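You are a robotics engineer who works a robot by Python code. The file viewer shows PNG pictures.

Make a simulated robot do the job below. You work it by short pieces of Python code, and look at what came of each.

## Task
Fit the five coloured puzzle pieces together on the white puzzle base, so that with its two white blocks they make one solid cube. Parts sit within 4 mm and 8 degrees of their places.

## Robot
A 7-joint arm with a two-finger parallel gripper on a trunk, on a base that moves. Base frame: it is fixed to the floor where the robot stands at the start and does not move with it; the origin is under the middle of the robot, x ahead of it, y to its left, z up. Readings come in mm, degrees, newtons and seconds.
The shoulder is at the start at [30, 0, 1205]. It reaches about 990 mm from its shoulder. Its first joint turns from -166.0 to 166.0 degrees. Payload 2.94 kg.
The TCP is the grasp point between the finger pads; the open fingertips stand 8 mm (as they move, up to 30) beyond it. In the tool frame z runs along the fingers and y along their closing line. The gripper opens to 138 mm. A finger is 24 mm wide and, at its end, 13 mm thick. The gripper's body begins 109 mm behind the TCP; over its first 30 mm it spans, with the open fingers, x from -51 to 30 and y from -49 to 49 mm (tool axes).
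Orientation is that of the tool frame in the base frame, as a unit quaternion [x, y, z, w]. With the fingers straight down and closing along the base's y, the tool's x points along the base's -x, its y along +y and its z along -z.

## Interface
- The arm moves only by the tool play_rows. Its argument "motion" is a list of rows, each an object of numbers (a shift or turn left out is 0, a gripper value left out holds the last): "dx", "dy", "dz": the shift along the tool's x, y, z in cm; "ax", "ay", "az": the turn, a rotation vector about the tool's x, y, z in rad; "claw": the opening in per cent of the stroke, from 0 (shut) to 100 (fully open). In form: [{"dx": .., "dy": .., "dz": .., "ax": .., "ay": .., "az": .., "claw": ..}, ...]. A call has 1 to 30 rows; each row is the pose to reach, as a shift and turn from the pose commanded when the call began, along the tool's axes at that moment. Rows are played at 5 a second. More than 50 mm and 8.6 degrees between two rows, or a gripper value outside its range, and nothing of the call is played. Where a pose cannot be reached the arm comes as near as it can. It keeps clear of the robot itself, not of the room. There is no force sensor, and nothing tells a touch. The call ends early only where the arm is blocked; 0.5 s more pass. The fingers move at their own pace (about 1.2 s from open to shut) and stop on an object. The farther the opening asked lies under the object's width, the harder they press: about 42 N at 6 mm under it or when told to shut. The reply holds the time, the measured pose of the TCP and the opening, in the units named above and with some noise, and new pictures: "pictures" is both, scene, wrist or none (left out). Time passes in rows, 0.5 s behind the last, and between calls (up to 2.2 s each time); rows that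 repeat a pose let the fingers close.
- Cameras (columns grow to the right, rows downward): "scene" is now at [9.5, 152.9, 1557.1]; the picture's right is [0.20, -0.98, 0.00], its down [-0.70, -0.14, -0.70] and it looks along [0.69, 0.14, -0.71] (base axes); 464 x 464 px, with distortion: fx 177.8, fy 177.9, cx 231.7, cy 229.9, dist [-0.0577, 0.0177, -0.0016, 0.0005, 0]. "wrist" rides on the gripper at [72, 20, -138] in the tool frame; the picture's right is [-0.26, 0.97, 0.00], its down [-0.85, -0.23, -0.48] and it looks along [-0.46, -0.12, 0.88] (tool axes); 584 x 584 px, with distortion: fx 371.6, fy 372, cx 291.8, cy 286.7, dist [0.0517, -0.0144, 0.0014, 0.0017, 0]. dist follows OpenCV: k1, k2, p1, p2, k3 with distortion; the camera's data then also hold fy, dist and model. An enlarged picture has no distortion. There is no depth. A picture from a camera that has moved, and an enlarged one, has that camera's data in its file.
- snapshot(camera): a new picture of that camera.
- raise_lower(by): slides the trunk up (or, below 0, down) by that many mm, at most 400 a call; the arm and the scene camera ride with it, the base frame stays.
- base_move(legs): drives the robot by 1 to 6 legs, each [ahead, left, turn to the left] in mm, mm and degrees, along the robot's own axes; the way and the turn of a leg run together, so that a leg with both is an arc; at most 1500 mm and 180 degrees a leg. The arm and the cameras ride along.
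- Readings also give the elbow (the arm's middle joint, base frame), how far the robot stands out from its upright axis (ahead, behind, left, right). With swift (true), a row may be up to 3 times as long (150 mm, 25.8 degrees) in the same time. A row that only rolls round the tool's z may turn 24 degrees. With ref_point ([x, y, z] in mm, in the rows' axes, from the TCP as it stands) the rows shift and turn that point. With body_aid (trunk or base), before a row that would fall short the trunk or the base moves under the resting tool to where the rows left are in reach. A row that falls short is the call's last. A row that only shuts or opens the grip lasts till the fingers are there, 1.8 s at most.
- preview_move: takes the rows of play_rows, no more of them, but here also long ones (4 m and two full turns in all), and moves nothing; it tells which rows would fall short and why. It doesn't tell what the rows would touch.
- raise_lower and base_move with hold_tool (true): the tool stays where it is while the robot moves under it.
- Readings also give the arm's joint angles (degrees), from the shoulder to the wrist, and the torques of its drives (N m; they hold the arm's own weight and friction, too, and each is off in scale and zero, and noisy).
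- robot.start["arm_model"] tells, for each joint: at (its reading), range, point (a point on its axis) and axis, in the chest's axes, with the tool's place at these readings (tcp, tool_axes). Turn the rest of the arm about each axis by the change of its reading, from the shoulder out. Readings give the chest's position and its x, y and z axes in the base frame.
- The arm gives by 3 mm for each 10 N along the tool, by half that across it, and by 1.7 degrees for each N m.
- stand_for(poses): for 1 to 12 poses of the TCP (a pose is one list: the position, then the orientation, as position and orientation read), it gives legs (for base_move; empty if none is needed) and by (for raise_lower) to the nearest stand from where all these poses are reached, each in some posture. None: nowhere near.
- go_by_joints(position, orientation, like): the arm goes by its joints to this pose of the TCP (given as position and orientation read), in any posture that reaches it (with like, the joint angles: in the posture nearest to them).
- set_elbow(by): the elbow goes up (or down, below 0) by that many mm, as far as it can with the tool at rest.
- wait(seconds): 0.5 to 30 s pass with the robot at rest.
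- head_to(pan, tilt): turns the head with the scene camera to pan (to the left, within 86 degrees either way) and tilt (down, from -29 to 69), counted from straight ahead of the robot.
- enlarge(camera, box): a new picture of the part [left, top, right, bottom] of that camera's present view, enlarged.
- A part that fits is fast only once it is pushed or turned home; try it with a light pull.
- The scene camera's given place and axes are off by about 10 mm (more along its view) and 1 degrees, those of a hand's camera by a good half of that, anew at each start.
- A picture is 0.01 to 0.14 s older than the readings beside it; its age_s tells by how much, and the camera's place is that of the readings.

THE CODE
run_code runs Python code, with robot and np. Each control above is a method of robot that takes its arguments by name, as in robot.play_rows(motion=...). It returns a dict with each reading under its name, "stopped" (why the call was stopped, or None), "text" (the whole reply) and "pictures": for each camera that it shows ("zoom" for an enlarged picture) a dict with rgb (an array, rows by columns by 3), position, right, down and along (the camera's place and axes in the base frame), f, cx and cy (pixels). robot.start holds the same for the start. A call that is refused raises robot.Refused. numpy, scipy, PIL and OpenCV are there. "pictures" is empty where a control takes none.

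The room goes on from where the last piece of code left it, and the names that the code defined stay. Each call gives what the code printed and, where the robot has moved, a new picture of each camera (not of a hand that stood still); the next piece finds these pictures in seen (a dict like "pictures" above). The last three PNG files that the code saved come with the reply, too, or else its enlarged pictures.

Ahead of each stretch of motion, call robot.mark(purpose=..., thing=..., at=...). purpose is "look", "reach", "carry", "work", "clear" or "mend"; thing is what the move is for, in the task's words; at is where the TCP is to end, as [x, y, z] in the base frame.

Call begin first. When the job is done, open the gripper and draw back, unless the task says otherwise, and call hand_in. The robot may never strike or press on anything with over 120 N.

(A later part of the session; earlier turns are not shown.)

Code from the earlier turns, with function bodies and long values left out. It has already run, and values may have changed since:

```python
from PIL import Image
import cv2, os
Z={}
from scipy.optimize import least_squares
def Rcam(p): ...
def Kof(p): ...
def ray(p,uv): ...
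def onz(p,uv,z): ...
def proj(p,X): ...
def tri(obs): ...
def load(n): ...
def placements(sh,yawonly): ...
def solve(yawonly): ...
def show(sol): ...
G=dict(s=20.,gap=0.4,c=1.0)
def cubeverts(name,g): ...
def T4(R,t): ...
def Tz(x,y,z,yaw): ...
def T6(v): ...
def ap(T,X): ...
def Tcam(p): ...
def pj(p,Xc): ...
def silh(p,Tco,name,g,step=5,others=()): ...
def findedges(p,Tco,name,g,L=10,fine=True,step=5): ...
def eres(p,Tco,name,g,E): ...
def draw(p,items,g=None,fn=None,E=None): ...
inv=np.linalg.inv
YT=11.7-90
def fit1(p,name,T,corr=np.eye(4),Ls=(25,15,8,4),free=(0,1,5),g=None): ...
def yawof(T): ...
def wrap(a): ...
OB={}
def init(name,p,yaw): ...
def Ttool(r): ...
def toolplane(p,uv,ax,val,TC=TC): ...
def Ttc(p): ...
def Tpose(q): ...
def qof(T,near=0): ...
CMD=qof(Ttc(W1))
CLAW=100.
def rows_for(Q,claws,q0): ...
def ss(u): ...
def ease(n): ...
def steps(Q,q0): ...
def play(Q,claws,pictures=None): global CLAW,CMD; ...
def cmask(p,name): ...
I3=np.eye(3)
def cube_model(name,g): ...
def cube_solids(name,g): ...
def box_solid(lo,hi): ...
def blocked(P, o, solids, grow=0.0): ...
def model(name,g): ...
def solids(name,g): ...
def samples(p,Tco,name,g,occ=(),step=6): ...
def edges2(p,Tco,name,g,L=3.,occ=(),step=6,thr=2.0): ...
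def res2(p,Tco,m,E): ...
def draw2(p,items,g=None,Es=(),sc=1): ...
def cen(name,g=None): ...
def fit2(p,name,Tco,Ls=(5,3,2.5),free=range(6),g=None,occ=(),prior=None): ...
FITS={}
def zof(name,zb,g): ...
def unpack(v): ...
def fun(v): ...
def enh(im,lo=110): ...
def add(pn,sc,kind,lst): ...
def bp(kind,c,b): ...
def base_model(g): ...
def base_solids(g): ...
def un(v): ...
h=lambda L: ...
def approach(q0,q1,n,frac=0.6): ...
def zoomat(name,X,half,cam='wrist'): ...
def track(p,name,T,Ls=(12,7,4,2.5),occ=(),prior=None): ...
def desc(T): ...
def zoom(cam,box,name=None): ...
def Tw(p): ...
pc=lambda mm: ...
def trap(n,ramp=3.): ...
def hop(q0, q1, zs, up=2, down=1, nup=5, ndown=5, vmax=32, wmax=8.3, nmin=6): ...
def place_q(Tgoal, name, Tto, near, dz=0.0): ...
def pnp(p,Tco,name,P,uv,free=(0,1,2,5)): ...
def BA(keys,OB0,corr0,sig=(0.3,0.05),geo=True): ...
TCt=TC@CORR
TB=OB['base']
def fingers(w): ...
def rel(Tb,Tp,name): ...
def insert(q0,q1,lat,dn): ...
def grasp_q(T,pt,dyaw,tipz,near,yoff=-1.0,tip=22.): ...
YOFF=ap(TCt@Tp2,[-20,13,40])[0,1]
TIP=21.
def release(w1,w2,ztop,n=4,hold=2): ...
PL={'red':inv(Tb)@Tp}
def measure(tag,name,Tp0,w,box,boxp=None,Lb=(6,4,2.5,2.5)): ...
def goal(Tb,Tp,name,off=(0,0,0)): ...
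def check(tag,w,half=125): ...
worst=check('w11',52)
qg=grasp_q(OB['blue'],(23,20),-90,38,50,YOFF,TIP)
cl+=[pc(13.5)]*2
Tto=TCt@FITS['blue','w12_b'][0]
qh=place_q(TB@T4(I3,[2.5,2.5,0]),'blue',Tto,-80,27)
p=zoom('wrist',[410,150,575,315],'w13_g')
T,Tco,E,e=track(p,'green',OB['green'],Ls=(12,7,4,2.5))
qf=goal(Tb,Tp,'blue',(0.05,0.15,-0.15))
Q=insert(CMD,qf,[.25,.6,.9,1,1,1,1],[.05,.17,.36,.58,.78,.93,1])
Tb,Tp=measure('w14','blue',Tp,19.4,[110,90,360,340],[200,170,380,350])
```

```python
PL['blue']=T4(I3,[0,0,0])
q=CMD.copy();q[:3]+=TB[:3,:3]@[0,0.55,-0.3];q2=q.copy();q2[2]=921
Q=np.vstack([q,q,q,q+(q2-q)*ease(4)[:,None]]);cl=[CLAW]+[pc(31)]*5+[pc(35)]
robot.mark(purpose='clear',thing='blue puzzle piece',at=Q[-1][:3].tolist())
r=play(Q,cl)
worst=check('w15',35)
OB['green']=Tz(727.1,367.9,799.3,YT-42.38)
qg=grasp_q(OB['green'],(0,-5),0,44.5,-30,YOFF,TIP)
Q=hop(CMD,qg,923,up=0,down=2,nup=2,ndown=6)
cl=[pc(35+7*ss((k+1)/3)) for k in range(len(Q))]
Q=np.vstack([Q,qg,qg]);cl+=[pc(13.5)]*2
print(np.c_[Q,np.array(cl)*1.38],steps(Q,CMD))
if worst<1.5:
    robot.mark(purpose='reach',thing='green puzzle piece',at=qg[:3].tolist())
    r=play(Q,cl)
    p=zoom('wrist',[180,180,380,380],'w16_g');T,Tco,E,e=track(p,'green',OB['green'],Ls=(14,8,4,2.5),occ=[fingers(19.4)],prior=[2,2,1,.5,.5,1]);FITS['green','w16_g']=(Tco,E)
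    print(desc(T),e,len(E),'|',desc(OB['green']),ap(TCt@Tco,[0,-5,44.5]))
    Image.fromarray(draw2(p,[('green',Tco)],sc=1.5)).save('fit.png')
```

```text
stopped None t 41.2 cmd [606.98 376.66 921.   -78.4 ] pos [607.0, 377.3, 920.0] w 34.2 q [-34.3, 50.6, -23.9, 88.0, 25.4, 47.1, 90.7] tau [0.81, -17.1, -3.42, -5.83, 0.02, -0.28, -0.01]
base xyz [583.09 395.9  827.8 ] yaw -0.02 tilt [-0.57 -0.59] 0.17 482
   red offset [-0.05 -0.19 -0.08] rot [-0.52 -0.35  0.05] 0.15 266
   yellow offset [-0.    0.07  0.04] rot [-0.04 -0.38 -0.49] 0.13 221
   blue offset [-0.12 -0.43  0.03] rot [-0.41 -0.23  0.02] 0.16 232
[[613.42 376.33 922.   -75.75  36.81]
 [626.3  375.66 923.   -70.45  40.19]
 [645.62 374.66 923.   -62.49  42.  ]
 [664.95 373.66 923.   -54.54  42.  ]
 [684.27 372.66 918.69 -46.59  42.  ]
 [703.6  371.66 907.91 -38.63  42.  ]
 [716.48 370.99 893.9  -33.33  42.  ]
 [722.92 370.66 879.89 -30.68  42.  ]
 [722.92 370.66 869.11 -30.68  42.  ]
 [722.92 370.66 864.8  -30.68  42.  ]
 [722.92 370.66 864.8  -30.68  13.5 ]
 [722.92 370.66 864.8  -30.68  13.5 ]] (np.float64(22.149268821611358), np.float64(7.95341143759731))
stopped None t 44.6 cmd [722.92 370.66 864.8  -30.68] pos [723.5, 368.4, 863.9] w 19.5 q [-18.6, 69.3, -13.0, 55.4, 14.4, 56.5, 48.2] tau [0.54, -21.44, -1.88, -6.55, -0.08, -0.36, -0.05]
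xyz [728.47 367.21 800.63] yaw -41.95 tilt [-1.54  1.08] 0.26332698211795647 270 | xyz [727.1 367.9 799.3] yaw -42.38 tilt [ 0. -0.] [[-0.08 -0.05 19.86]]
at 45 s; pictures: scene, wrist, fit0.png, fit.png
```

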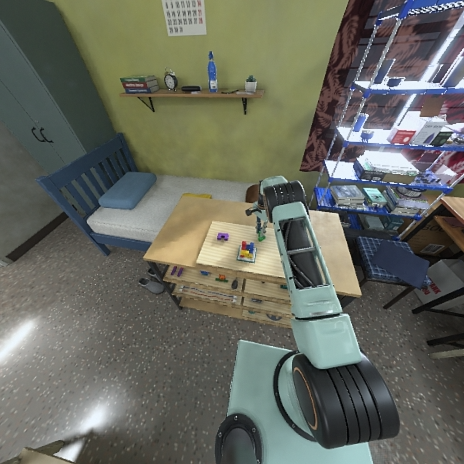

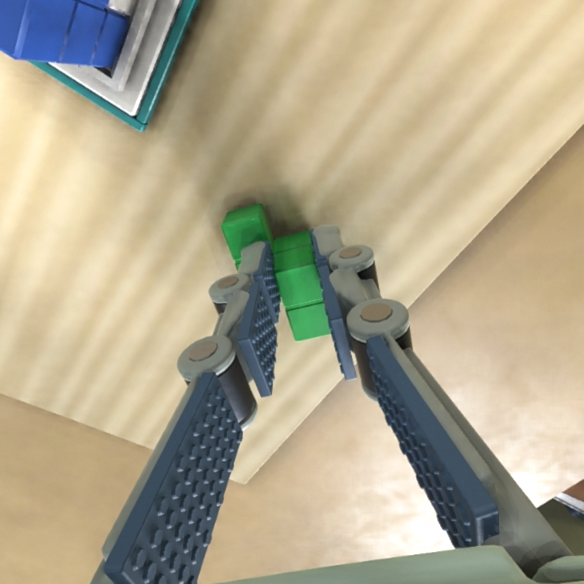

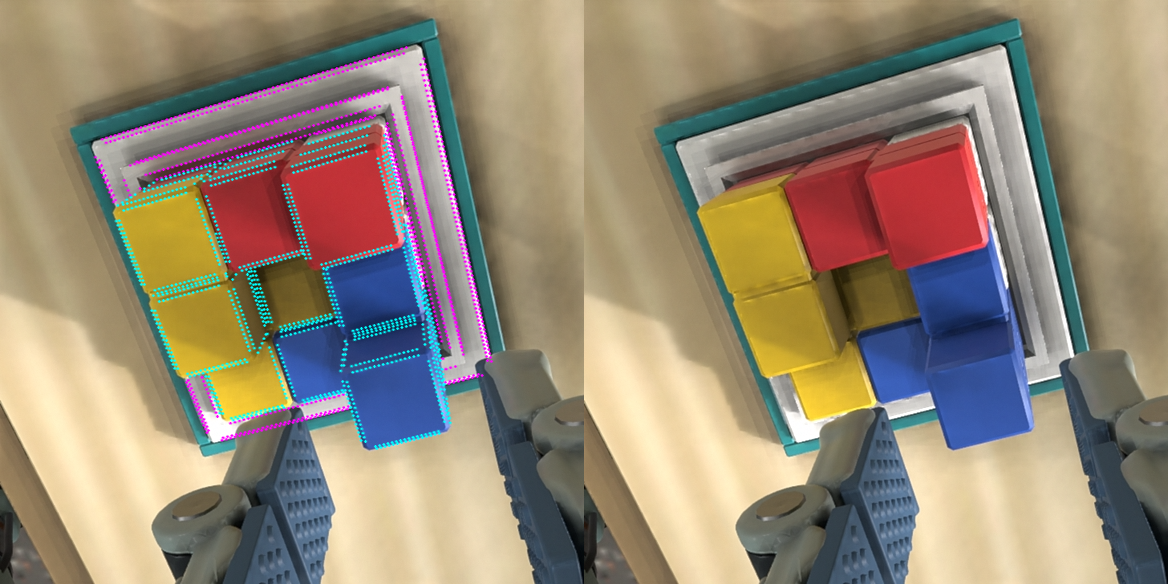

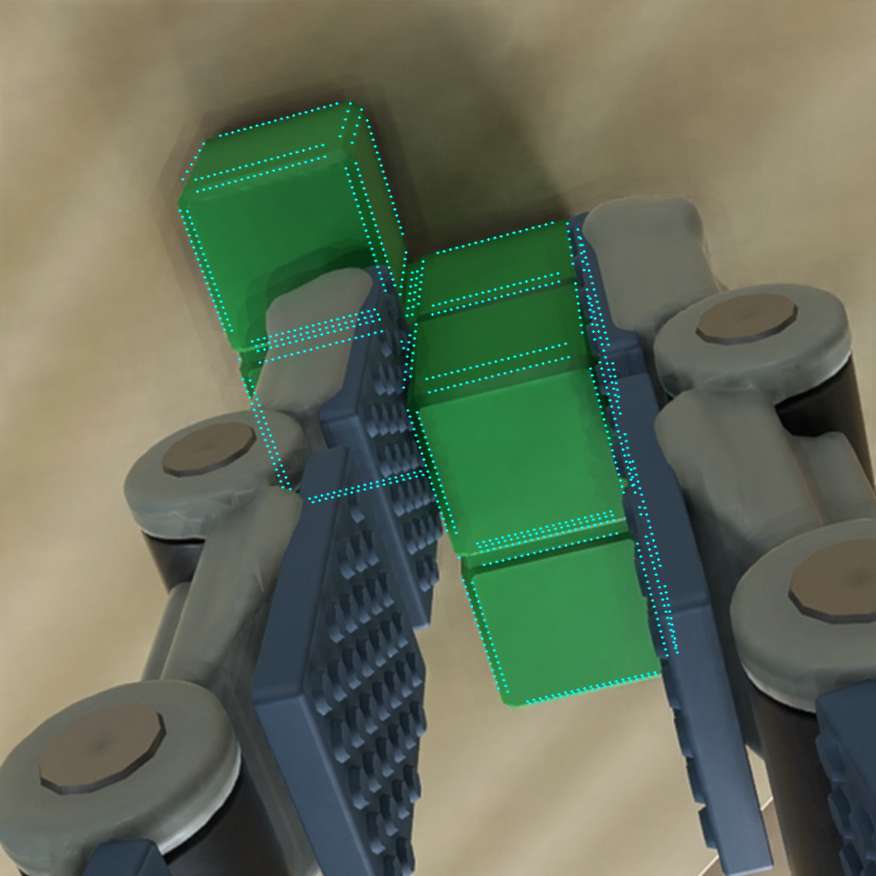

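```python
rng=np.random.default_rng(0)
def score(p,name,Tco,occ):
    E=edges2(p,Tco,name,G,2.5,occ)
    if len(E)==0: return 0
    r_=res2(p,Tco,model(name,G),E)/E[:,6]
    return (E[:,6]*np.exp(-(r_/0.8)**2)).sum()
def fitm(p,name,Tco,occ=(),n=14,sig=(.7,.7,.7,.3,.3,.4),prior=(2,2,2,1,1,1),Ls=(5,3,2.5)):
    best=[];c=cen(name)
    for i in range(n):
        T0=Tco@c@T6(rng.normal(size=6)*sig*(i>0))@inv(c)
        T,E,e=fit2(p,name,T0,Ls=Ls,occ=occ,prior=list(prior));best.append((score(p,name,T,occ),T,E,e))
    best.sort(key=lambda b:-b[0]);print('scores',[round(b[0]) for b in best])
    return fit2(p,name,best[0][1],Ls=(2.5,2.5),occ=occ,prior=list(prior))
p=Z['w16_g'];Tco,E,e=fitm(p,'green',inv(Tw(p))@OB['green'],[fingers(19.4)]);FITS['green','w16_g']=(Tco,E)
print(desc(Tw(p)@Tco),e,len(E),ap(TCt@Tco,[0,-5,44.5]))
Image.fromarray(draw2(p,[('green',Tco)],sc=1.5)).save('fit.png')
```

```text
scores [249, 176, 175, 171, 160, 159, 130, 119, 109, 109, 101, 99, 80, 59]
xyz [727.78 367.33 799.37] yaw -42.38 tilt [ 0.6  -0.13] 0.14752426655397421 327 [[-1.33 -0.23 20.88]]
at 45 s; pictures: fit.png
```

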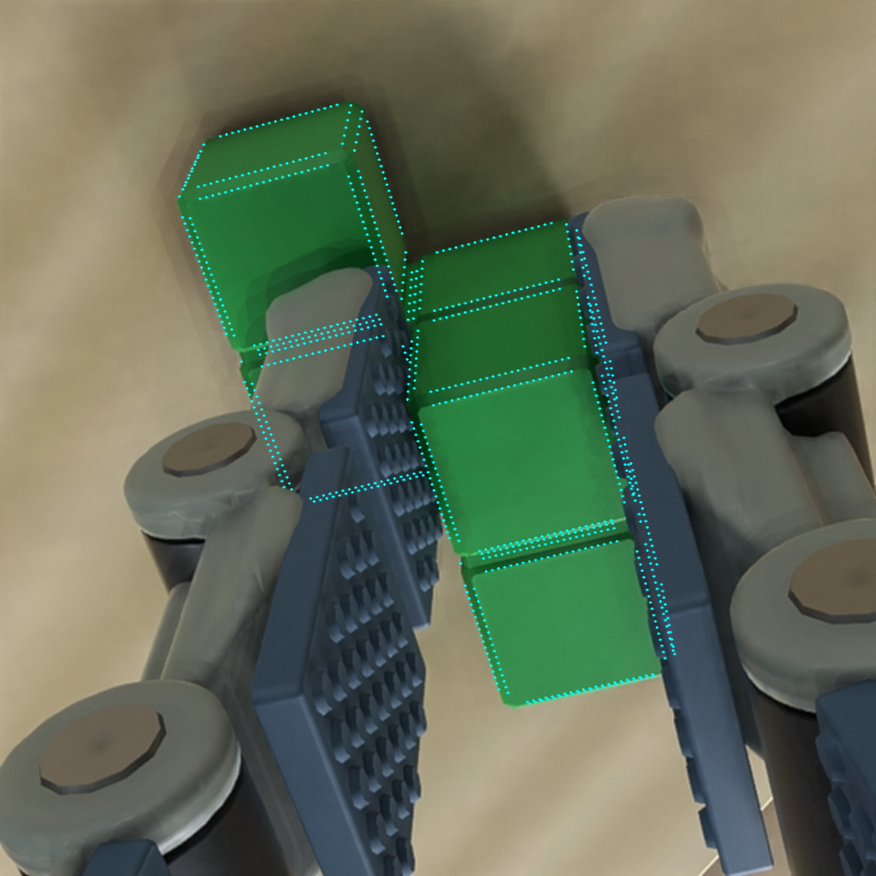

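```python
PL['blue']=T4(I3,[-.1,-.3,0])
Tto=TCt@FITS['green','w16_g'][0]
qh=place_q(TB@T4(I3,[0,-2.5,0]),'green',Tto,10,26);print(qh)
Q=hop(CMD,qh,qh[2]+28,up=1,down=3,nup=5,ndown=4,vmax=26);print(Q,steps(Q,CMD))
robot.mark(purpose='carry',thing='green puzzle piece',at=[float(qh[0]),float(qh[1]),float(qh[2]-26)])
r=play(Q,[CLAW]*len(Q))
Tb,Tp=measure('w17','green',FITS['green','w16_g'][0],19.4,[165,115,405,355],[180,180,380,380],Lb=(8,5,3,2.5))
```

```text
[573.9  393.98 918.37  11.53]
[[722.92 370.66 873.28 -30.68]
 [714.64 371.95 893.51 -28.34]
 [698.09 374.54 917.65 -23.65]
 [673.25 378.43 937.88 -16.61]
 [648.41 382.32 946.37  -9.58]
 [623.58 386.2  946.37  -2.54]
 [598.74 390.09 946.37   4.49]
 [582.18 392.68 946.37   9.18]
 [573.9  393.98 941.99  11.53]
 [573.9  393.98 932.37  11.53]
 [573.9  393.98 922.74  11.53]
 [573.9  393.98 918.37  11.53]] (np.float64(32.26673145969694), np.float64(7.034503961188847))
stopped None t 47.5 cmd [573.9  393.98 918.37  11.53] pos [574.6, 393.5, 918.8] w 19.5 q [-24.5, 45.9, -4.1, 93.0, 4.3, 41.5, 18.6] tau [0.48, -17.04, -0.83, -5.57, -0.04, -0.39, -0.05]
base xyz [582.22 395.67 826.81] yaw -0.11 tilt [ 0.07 -0.1 ] 0.49 387
slip offset [-0.05 -0.04  0.11] rot [0.03 0.14 0.04] 0.13 329
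green offset [ 0.07 -2.33 26.27] rot [-0.5  -0.17 -0.03]
   red offset [ 0.19 -0.63 -0.15] rot [-0.08 -0.09  0.1 ] 0.13 11
   yellow offset [0.2  1.21 0.44] rot [ 3.43 -0.15 -0.45] 0.18 202
   blue offset [-0.1  -0.77 -0.02] rot [ 0.   -0.    0.01] 0.01 1
at 47 s; pictures: scene, wrist, fit.png
```

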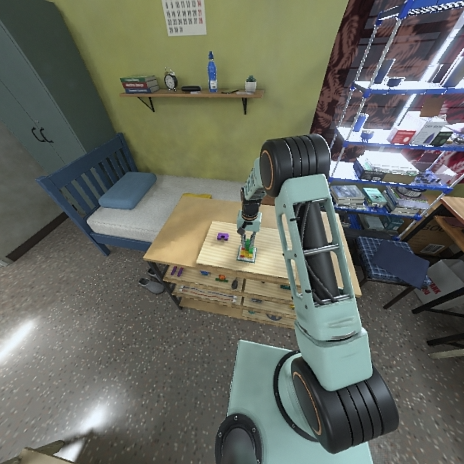

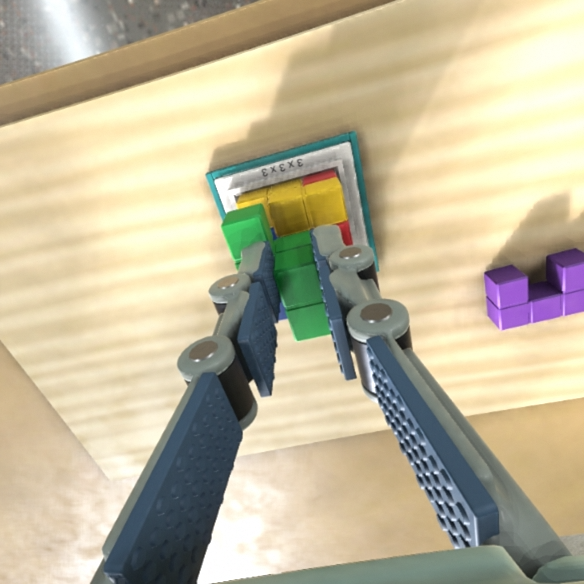

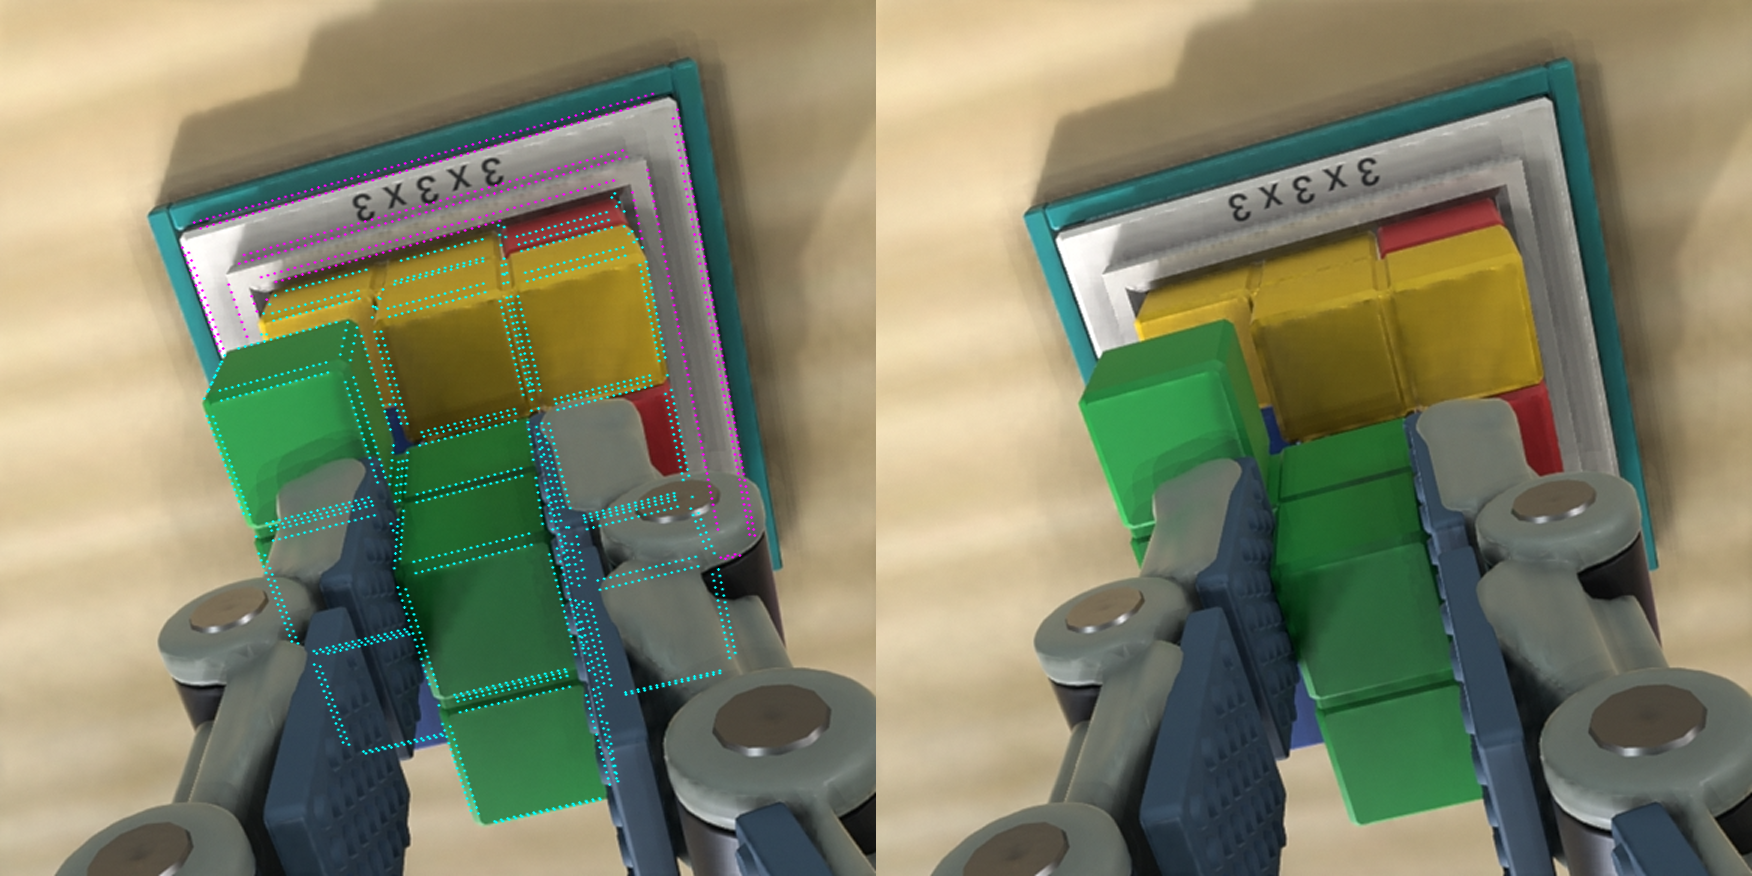

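```python
def fit_asm(p,Tb0,occ,n=16,sig=(1,1,.6,.15,.15,.15),prior=(2,2,1.5,.3,.3,.3)):
    parts=[('base',np.eye(4))]+list(PL.items());ms={k:model(k,G) for k,_ in parts};so={k:solids(k,G) for k,_ in parts}
    def getE(Tb,L):
        out={}
        for k,T in parts:
            try: out[k]=edges2(p,Tb@T,k,G,L,occ+[(Tb@T2,so[k2]) for k2,T2 in parts if k2!=k])
            except Exception: out[k]=np.zeros((0,7))
        return out
    def rs(Tb,E): return np.concatenate([res2(p,Tb@T,ms[k],E[k]) for k,T in parts if len(E[k])])
    res=[]
    for i in range(n):
        v=rng.normal(size=6)*sig*(i>0)
        for L in(4,2.5):
            E=getE(Tb0@T6(v),L);v=least_squares(lambda v:np.r_[rs(Tb0@T6(v),E),v/prior],v,loss='cauchy',f_scale=max(.6,L/4)).x
        E=getE(Tb0@T6(v),2.5);w=np.concatenate([E[k][:,6] for k,_ in parts]);res.append(((w*np.exp(-(rs(Tb0@T6(v),E)/w/.8)**2)).sum(),v))
    res.sort(key=lambda a:-a[0]);print('scores',[round(a[0]) for a in res]);return Tb0@T6(res[0][1])
PL['red']=T6([0.05,-0.2,-0.1,-0.15,0,0]);PL['yellow']=T6([0,0.1,0.1,0,0,-0.3])
p=Z['w17_base'];occ=[(Tp,solids('green',G)),fingers(19.4)]
Tb=fit_asm(p,inv(Tw(p))@TB,occ)
Tb2,E,e=fit2(p,'base',Tb,Ls=(2.5,2.5),occ=occ+[(Tb@T,solids(n,G)) for n,T in PL.items()],prior=[2,2,2,.2,.2,.3])
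print(desc(Tw(p)@Tb),rel(Tb,Tp,'green'));print(desc(Tw(p)@Tb2),rel(Tb2,Tp,'green'),e,len(E))
Image.fromarray(draw2(p,[('base',Tb),('green',Tp)]+[(n,Tb@T) for n,T in PL.items()],sc=2)).save('fit.png')
```

```text
scores [403, 391, 387, 348, 348, 348, 325, 325, 325, 325, 298, 295, 288, 286, 284, 281]
xyz [583.43 395.86 827.16] yaw -0.17 tilt [-0.29 -0.47] offset [-0.3  -3.07 25.99] rot [-0.93 -0.46  0.04]
xyz [583.42 395.88 827.21] yaw -0.15 tilt [-0.27 -0.44] offset [-0.27 -3.1  25.94] rot [-0.9  -0.44  0.01] 0.21999870558180135 371
at 47 s; pictures: fit.png
```

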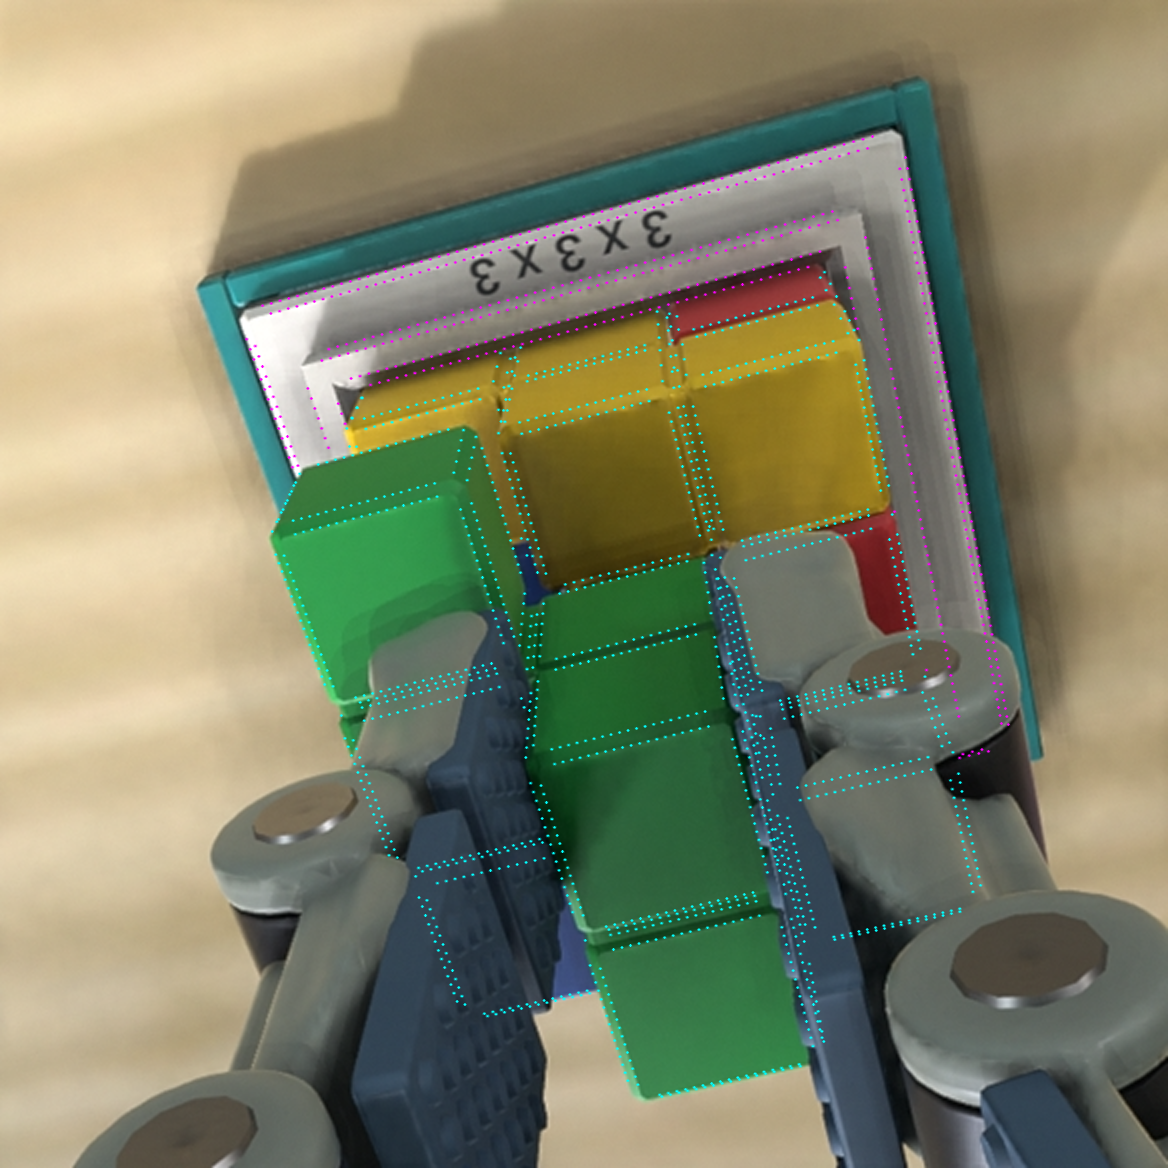

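```python
def goal(Tb,Tp,name,off=(0,0,0)):
    T=inv(Tb)@Tp;c=cen(name)[:3,3];d=np.array(off)-(ap(T,c)[0]-c);dy=-yawof(T)
    cw=ap(Tpose(CMD)@TCt@Tp,c)[0];q=CMD.copy();q[3]+=dy
    q[:3]+=cw+TB[:3,:3]@d-ap(Tpose(q)@TCt@Tp,c)[0];return q
qf=goal(Tb,Tp,'green',(0.0,-0.1,-0.1));print(CMD,qf)
Q=insert(CMD,qf,[.55,1,1,1,1,1,1,1],[.03,.09,.2,.36,.56,.76,.92,1])
robot.mark(purpose='carry',thing='green puzzle piece',at=qf[:3].tolist())
r=play(Q,[CLAW]*len(Q))
def measure2(tag,name,Tp0,w,box,boxp):
    p=zoom('wrist',box,tag+'_base');pp=zoom('wrist',boxp,tag+'_'+name[0])
    Tp,E,e=fitm(pp,name,Tp0,[fingers(w)],n=8,sig=(.4,.4,.4,.2,.2,.2));FITS[name,tag]=(Tp,E)
    occ=[(Tp,solids(name,G)),fingers(w)]
    Tb=fit_asm(p,inv(Tw(p))@TB,occ,n=12)
    print('base',desc(Tw(p)@Tb));print('slip',rel(Tp0,Tp,name),round(e,2),len(E));print(name,rel(Tb,Tp,name))
    items=[('base',Tb),(name,Tp)]+[(n,Tb@T) for n,T in PL.items()]
    Image.fromarray(np.hstack([draw2(p,items,sc=1.5),cv2.resize(p['rgb'],None,fx=1.5,fy=1.5,interpolation=cv2.INTER_CUBIC)])).save('fit.png')
    return Tb,Tp
Tb,Tp=measure2('w18','green',Tp,19.4,[165,135,405,375],[180,180,380,380])
```

```text
[573.9  393.98 918.37  11.53] [576.87 394.28 892.27  11.49]
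stopped None t 49.4 cmd [576.87 394.28 892.27  11.49] pos [576.6, 394.3, 892.0] w 19.5 q [-24.2, 49.2, -3.8, 91.8, 4.4, 39.3, 18.4] tau [0.68, -17.95, -0.71, -5.05, -0.04, -0.46, -0.04]
scores [229, 228, 228, 227, 226, 225, 222, 203]
scores [429, 427, 377, 357, 349, 293, 268, 259, 258, 249, 224, 192]
base xyz [582.93 395.51 827.2 ] yaw -0.13 tilt [-0.18 -0.38]
slip offset [ 0.07  0.04 -0.07] rot [ 0.02 -0.18 -0.13] 0.15 315
green offset [ 0.06  0.24 -0.25] rot [-0.78 -0.58 -0.18]
at 49 s; pictures: scene, wrist, fit.png
```

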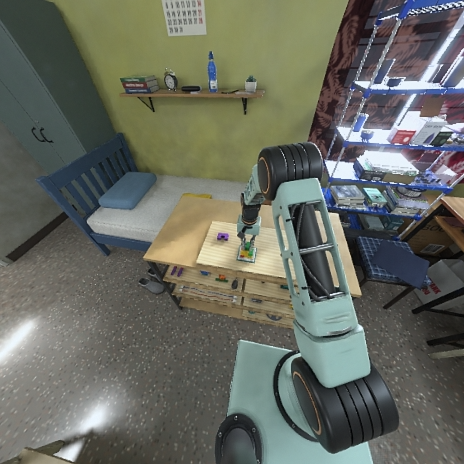

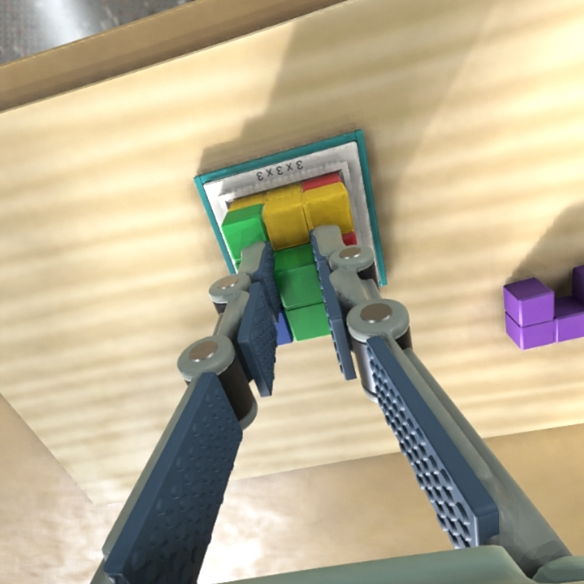

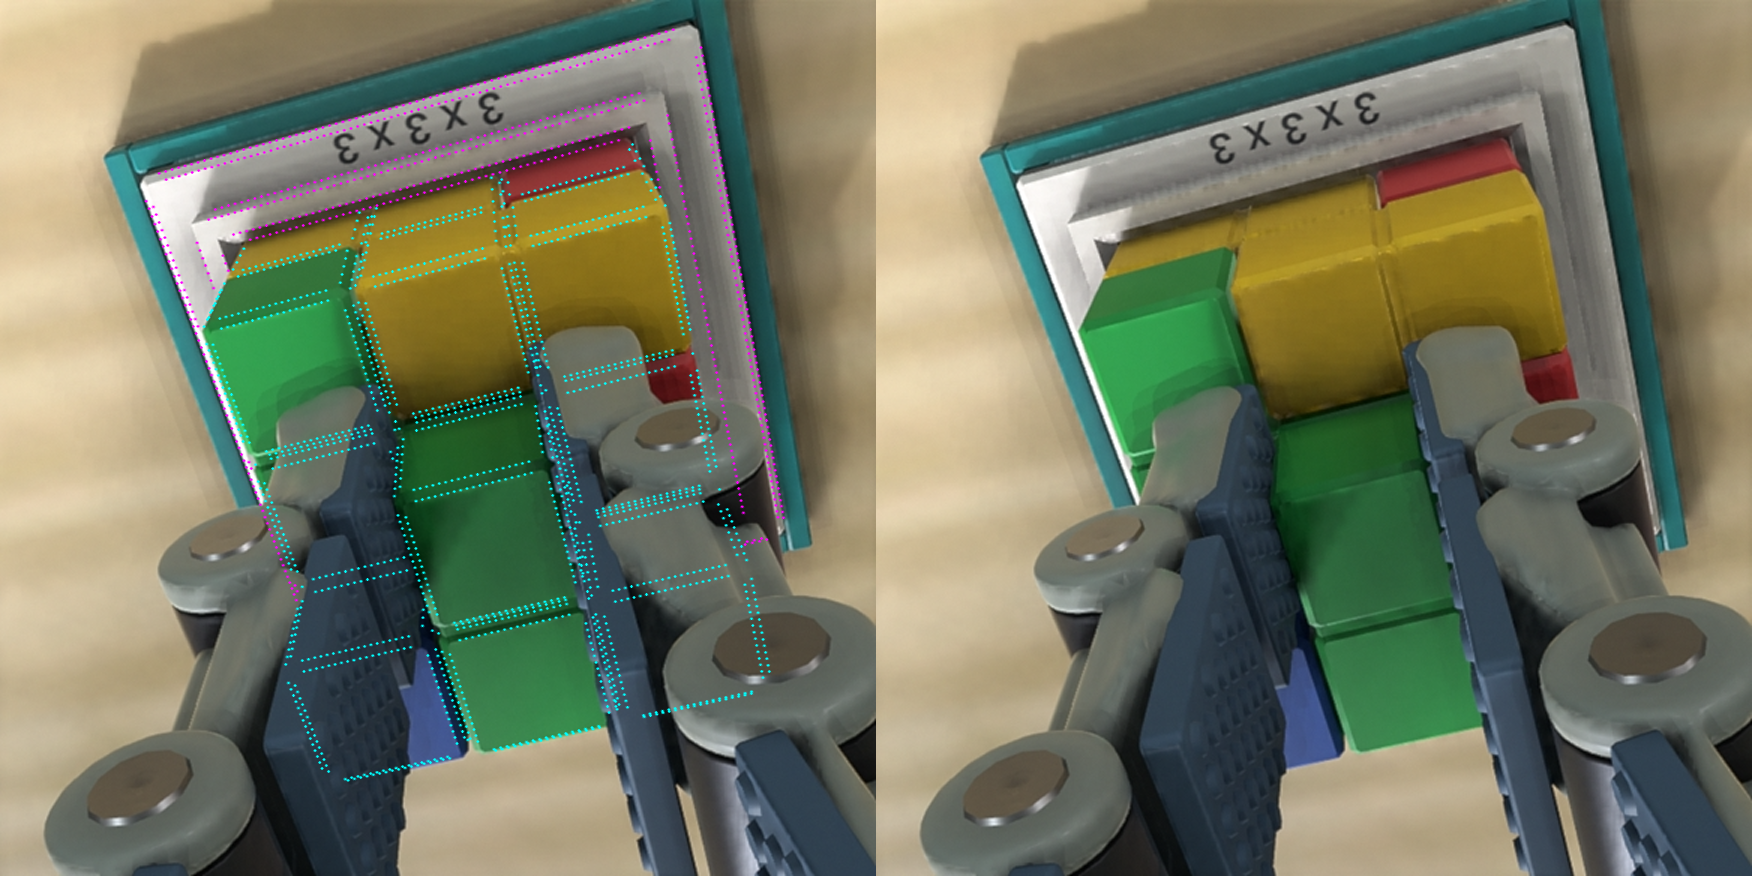

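```python
PL['green']=T4(I3,[0,0.1,0])
p=zoom('wrist',[470,240,584,354],'w18_p')
Q,cl=release(31,36,923)
robot.mark(purpose='clear',thing='green puzzle piece',at=Q[-1][:3].tolist())
r=play(Q,cl)
def check(tag,w,half=125):
    p=zoomat(tag+'_base',ap(TB,[0,0,25]),half);Tb=fit_asm(p,inv(Tw(p))@TB,[fingers(w)],n=10)
    print('base',desc(Tw(p)@Tb));items=[('base',Tb)];worst=0
    for n,T in list(PL.items()):
        try:
            Tn,En,en=fit2(p,n,Tb@T,Ls=(4,3,2.5),occ=[fingers(w),(Tb,solids('base',G))]+[(Tb@T2,solids(n2,G)) for n2,T2 in PL.items() if n2!=n],prior=[.7,.7,.3,.3,.3,.5])
        except Exception as ex: print(n,'not seen');continue
        print('  ',n,rel(Tb,Tn,n),round(en,2),len(En));items.append((n,Tn))
        c=cen(n)[:3,3];worst=max(worst,np.abs(ap(inv(Tb)@Tn,c)[0]-c).max())
    Image.fromarray(np.hstack([draw2(p,items),p['rgb']])).save('fit0.png');return worst
worst=check('w19',36)
qg=grasp_q(OB['purple'],(0,-12),180,45,15,YOFF,20.3)
Q=hop(CMD,qg,925,up=0,down=2,nup=2,ndown=6)
cl=[pc(36+46*ss((k+1)/5)) for k in range(len(Q))]
Q=np.vstack([Q,qg,qg]);cl+=[pc(53.5)]*2
print(np.c_[Q,np.array(cl)*1.38],steps(Q,CMD))
print('tips in the base frame');print(np.array([np.r_[ap(inv(TB)@Tpose(q),[0,-c*.69-13,21])[0],ap(inv(TB)@Tpose(q),[0,c*.69+13,21])[0]] for q,c in zip(Q,cl)]))
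```

```text
stopped None t 51.6 cmd [576.87 394.28 923.    11.49] pos [578.0, 393.0, 923.4] w 35.4 q [-24.3, 45.6, -4.0, 92.5, 4.2, 42.0, 18.5] tau [0.62, -16.67, -0.68, -5.85, -0.02, -0.29, -0.04]
scores [590, 489, 445, 437, 418, 397, 341, 304, 283, 256]
base xyz [582.93 396.45 827.11] yaw -0.12 tilt [ 0.08 -0.13]
   red offset [ 0.17  0.99 -2.67] rot [-0.02 -0.04 -0.07] 0.38 96
   yellow offset [ 0.04 -0.27  0.11] rot [-0.44  0.11 -0.42] 0.15 204
   blue offset [-0.34 -3.05  3.08] rot [-2.38  0.03 -0.57] 0.2 72
   green offset [-0.17  0.15 -0.11] rot [-0.15  0.3  -0.16] 0.14 305
[[580.33 403.36 924.    11.64  40.78]
 [587.25 421.53 925.    11.95  52.19]
 [597.63 448.77 925.    12.42  65.81]
 [608.   476.02 925.    12.88  77.22]
 [618.38 503.27 919.03  13.35  82.  ]
 [628.76 530.52 904.11  13.81  82.  ]
 [635.67 548.68 884.71  14.12  82.  ]
 [639.13 557.77 865.32  14.28  82.  ]
 [639.13 557.77 850.39  14.28  82.  ]
 [639.13 557.77 844.43  14.28  82.  ]
 [639.13 557.77 844.43  14.28  53.5 ]
 [639.13 557.77 844.43  14.28  53.5 ]] (np.float64(32.75294457597135), np.float64(0.4649421968796741))
tips in the base frame
[[  25.23   -0.52   76.04  -41.55   -0.66   76.04]
 [  14.52   10.11   77.04  -63.67    9.53   77.04]
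 [  -3.31   26.14   77.04  -95.1    24.72   77.04]
 [ -22.24   42.26   77.04 -125.42   39.82   77.04]
 [ -44.48   58.37   71.07 -152.43   54.94   71.07]
 [ -69.12   74.42   56.15 -177.04   70.11   56.15]
 [ -85.55   85.12   36.75 -193.44   80.23   36.75]
 [ -93.77   90.47   17.35 -201.64   85.28   17.35]
 [ -93.77   90.47    2.43 -201.64   85.28    2.43]
 [ -93.77   90.47   -3.54 -201.64   85.28   -3.54]
 [-108.     89.78   -3.54 -187.41   85.97   -3.54]
 [-108.     89.78   -3.54 -187.41   85.97   -3.54]]
at 52 s; pictures: scene, wrist, fit0.png
```

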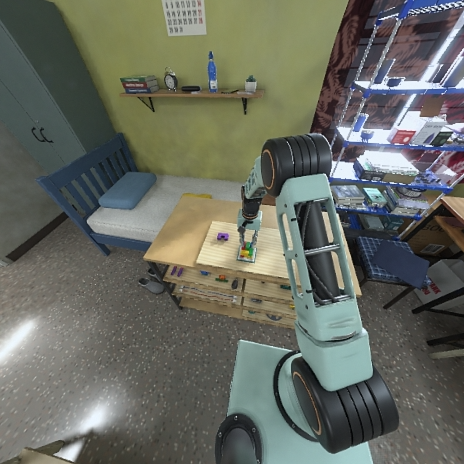

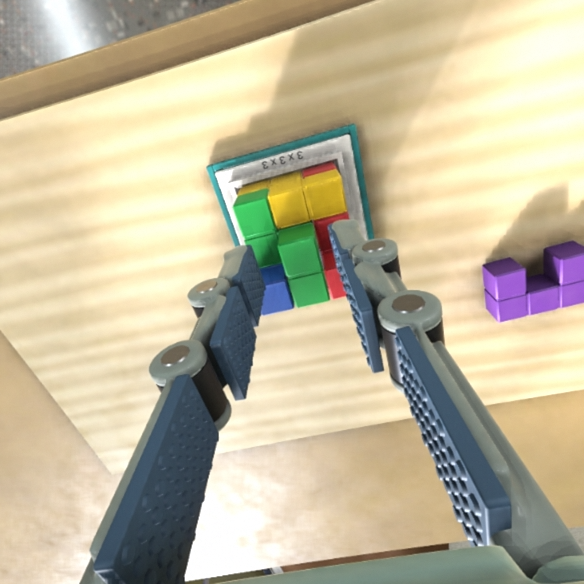

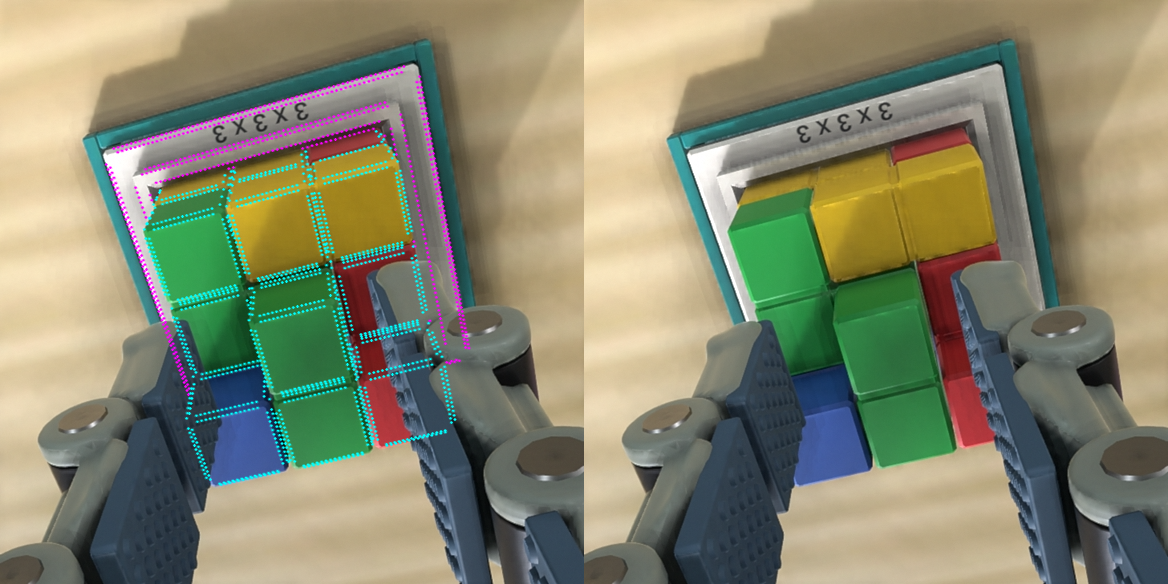

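```python
p=zoom('wrist',[464,225,584,345],'w19_p');Tco,E,e=fitm(p,'purple',inv(Tw(p))@OB['purple'],n=8,prior=(2,2,1,.3,.3,.5));print(desc(Tw(p)@Tco),e,len(E),'|',desc(OB['purple']))
robot.mark(purpose='reach',thing='purple puzzle piece',at=qg[:3].tolist())
r=play(Q,cl)
p=zoom('wrist',[180,160,410,390],'w20_p');Tco,E,e=fitm(p,'purple',inv(Tw(p))@OB['purple'],[fingers(59.4)]);FITS['purple','w20_p']=(Tco,E)
print(desc(Tw(p)@Tco),e,len(E),ap(TCt@Tco,[0,-12,45]))
Image.fromarray(draw2(p,[('purple',Tco)],sc=1.5)).save('fit.png')
Tto=TCt@Tco
qh=place_q(TB@T4(I3,[0,-1.5,0]),'purple',Tto,190,26);print(qh)
Q=hop(CMD,qh,qh[2]+10,up=1,down=1,nup=7,ndown=4,vmax=26);print(len(Q),steps(Q,CMD))
c4=np.array([[x,y,40] for x in(-30,30) for y in(-30,10)]+[[x,-12+y,45] for x in(-45,45) for y in(-12,12)])
print(np.array([np.r_[ap(inv(TB)@Tpose(q)@Tto,c4)[:,0].max(),ap(inv(TB)@Tpose(q)@Tto,c4)[:,2].min()] for q in Q]).T)
print(robot.preview_move(motion=rows_for(Q,[CLAW]*len(Q),CMD))['text'])
```

```text
scores [550, 484, 275, 220, 213, 195, 160, 148]
xyz [627.87 555.35 779.74] yaw -177.58 tilt [0.24 0.06] 0.1811210827626848 725 | xyz [627.56 554.57 779.13] yaw -177.42 tilt [0. 0.]
stopped None t 54.9 cmd [639.13 557.77 844.43  14.28] pos [639.8, 556.5, 843.0] w 59.2 q [-31.1, 79.6, -3.4, 36.3, 3.5, 64.3, 26.4] tau [0.59, -22.41, -0.47, -7.01, -0.05, -0.37, -0.05]
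scores [398, 287, 286, 285, 263, 252, 232, 224, 212, 197, 170, 155, 138, 129]
xyz [627.25 554.99 780.69] yaw -177.31 tilt [ 0.52 -0.32] 0.18817283041500257 549 [[-0.13 -0.08 18.83]]
[569.5  392.7  916.79 191.41]
26 (np.float64(19.329031396782366), np.float64(8.051400580572675))
[[-102.09  -99.45  -94.48  -87.78  -82.    -77.12  -73.1   -69.88  -66.48  -62.14  -58.44  -55.29  -51.15  -40.53  -30.44  -20.94  -12.09   -1.46    8.47
    17.57   25.8    33.13   39.54   43.3    45.04   45.04]
 [  -2.17    9.6    25.69   43.22   59.31   71.08   75.64   75.64   75.64   75.64   75.64   75.64   75.64   75.64   75.64   75.64   75.64   75.64   75.64
    75.64   75.64   75.64   74.08   70.64   67.2    65.64]]
every row is in reach
at 55 s; pictures: scene, wrist, fit.png
```

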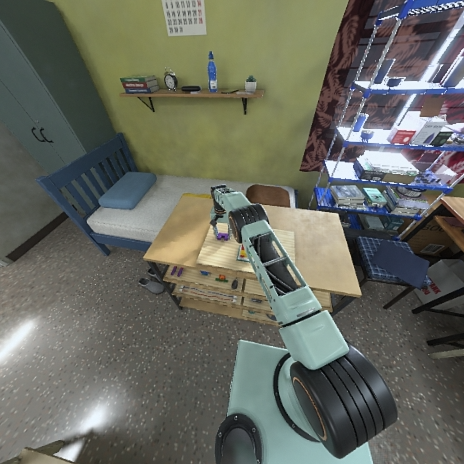

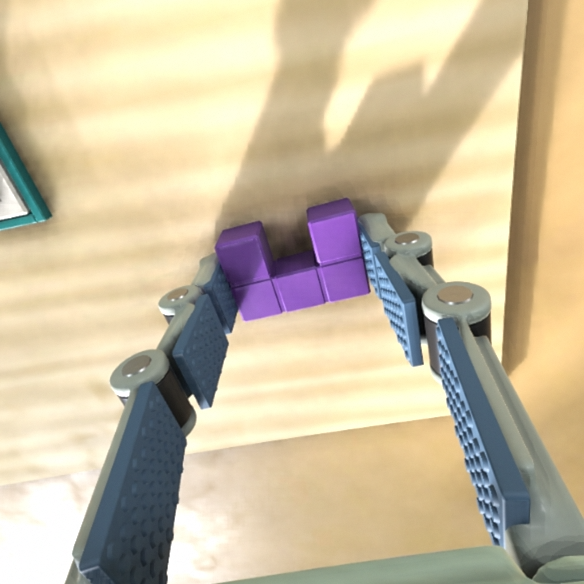

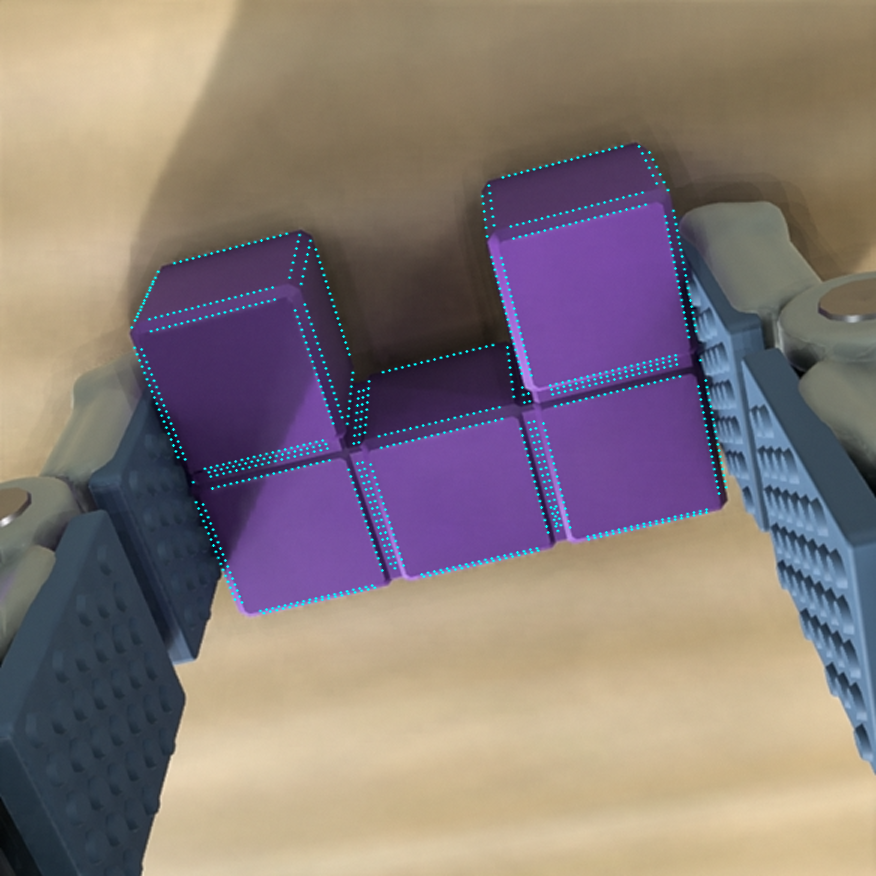

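```python
robot.mark(purpose='carry',thing='purple puzzle piece',at=[float(qh[0]),float(qh[1]),float(qh[2]-26)])
r=play(Q,[CLAW]*len(Q))
Tb,Tp=measure2('w21','purple',FITS['purple','w20_p'][0],59.4,[170,70,410,310],[180,160,410,390])
```

```text
stopped None t 60.5 cmd [569.5  392.7  916.79 191.41] pos [569.9, 392.2, 916.5] w 59.2 q [0.8, 50.6, 32.1, 93.8, -34.9, 46.1, -133.1] tau [0.82, -15.88, 4.04, -5.32, 0.02, -0.32, -0.07]
scores [423, 423, 423, 423, 423, 423, 423, 229]
scores [608, 608, 605, 599, 599, 597, 597, 594, 513, 484, 372, 265]
base xyz [582.71 395.42 827.02] yaw -0.19 tilt [ 0.   -0.07]
slip offset [0.01 0.03 0.03] rot [ 0.07 -0.07  0.01] 0.24 553
purple offset [-0.17 -1.61 25.97] rot [ 0.48 -0.58  0.03]
at 61 s; pictures: scene, wrist, fit.png
```

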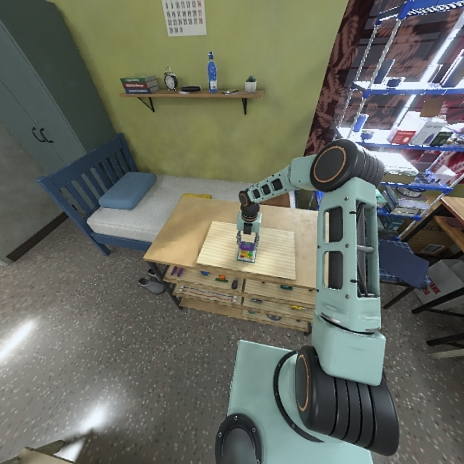

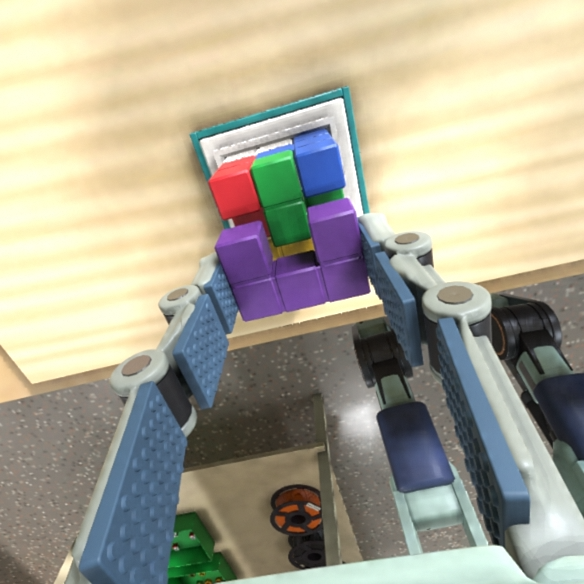

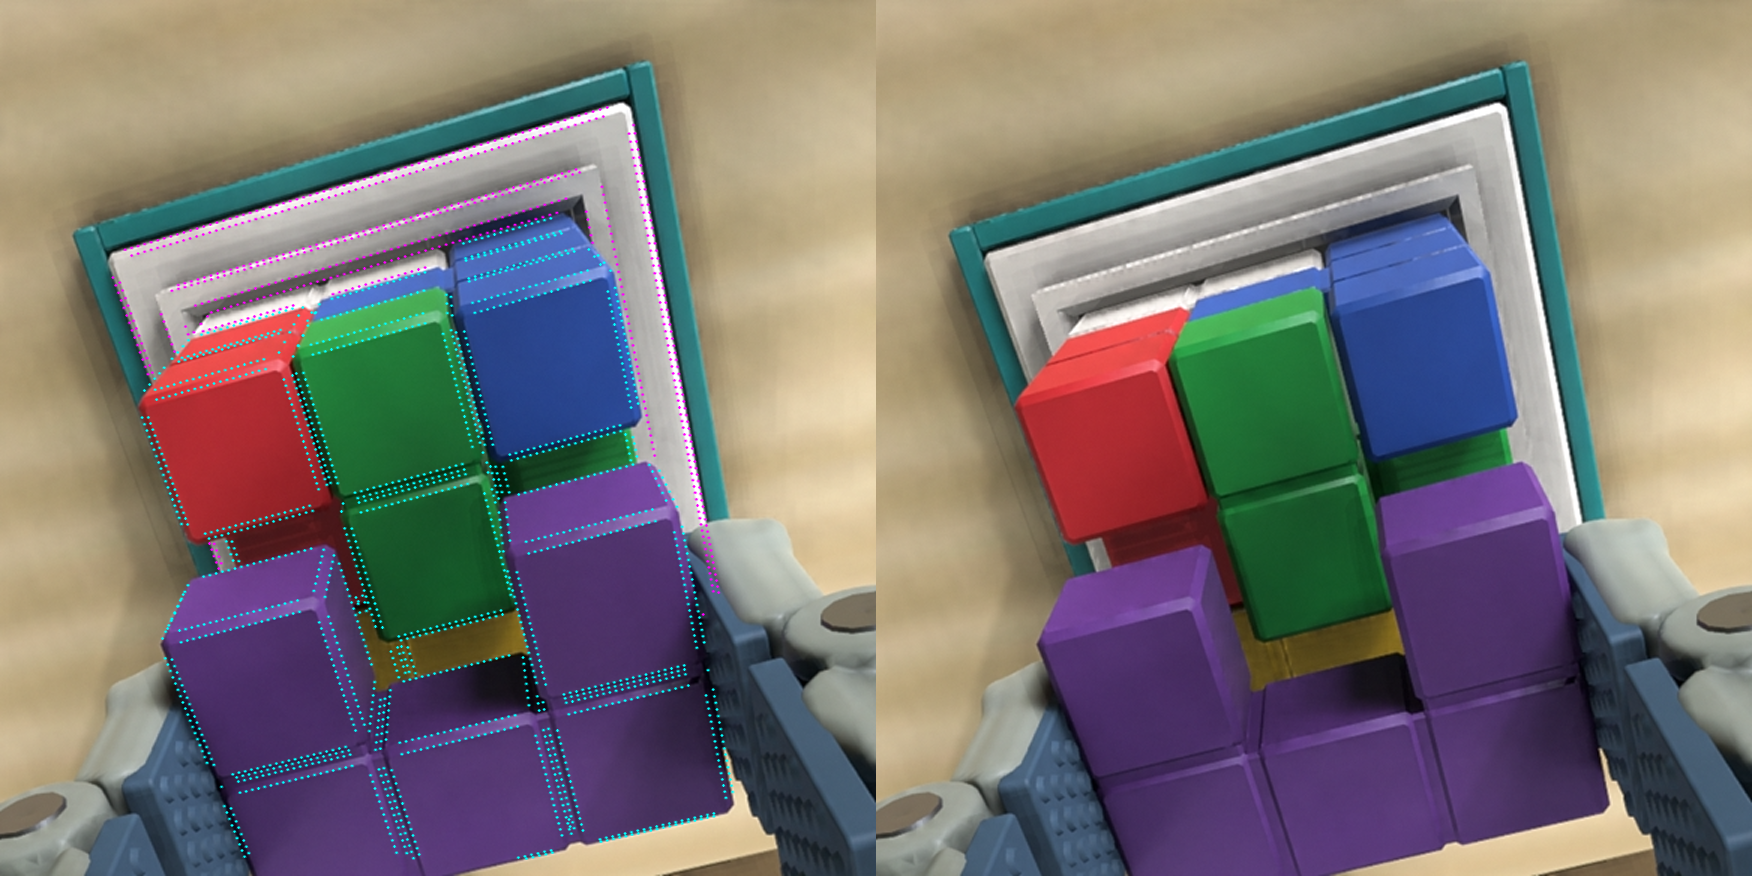

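```python
qf=goal(Tb,Tp,'purple',(0.0,-0.15,-0.1));print(CMD,qf)
Q=insert(CMD,qf,[.1,.25,.45,.7,.9,1,1],[.05,.17,.36,.58,.78,.93,1])
robot.mark(purpose='carry',thing='purple puzzle piece',at=qf[:3].tolist())
r=play(Q,[CLAW]*len(Q))
Tb,Tp=measure2('w22','purple',Tp,59.4,[160,85,420,345],[180,160,410,390])
```

```text
[569.5  392.7  916.79 191.41] [570.97 392.83 890.72 191.38]
stopped None t 62.3 cmd [570.97 392.83 890.72 191.38] pos [571.5, 392.8, 890.6] w 59.2 q [-0.1, 53.3, 30.6, 93.4, -36.3, 43.7, -132.2] tau [1.09, -16.6, 3.72, -4.33, 0.03, -0.18, -0.1]
scores [354, 354, 354, 354, 354, 286, 285, 253]
scores [601, 599, 579, 511, 511, 509, 439, 404, 395, 328, 283, 218]
base xyz [583.08 395.7  827.37] yaw -0.09 tilt [ 0.08 -0.14]
slip offset [-0.08 -0.15 -0.2 ] rot [-0.35  0.25 -0.07] 0.19 450
purple offset [ 0.06 -0.77 -0.66] rot [ 0.19 -0.41 -0.18]
at 62 s; pictures: scene, wrist, fit.png
```

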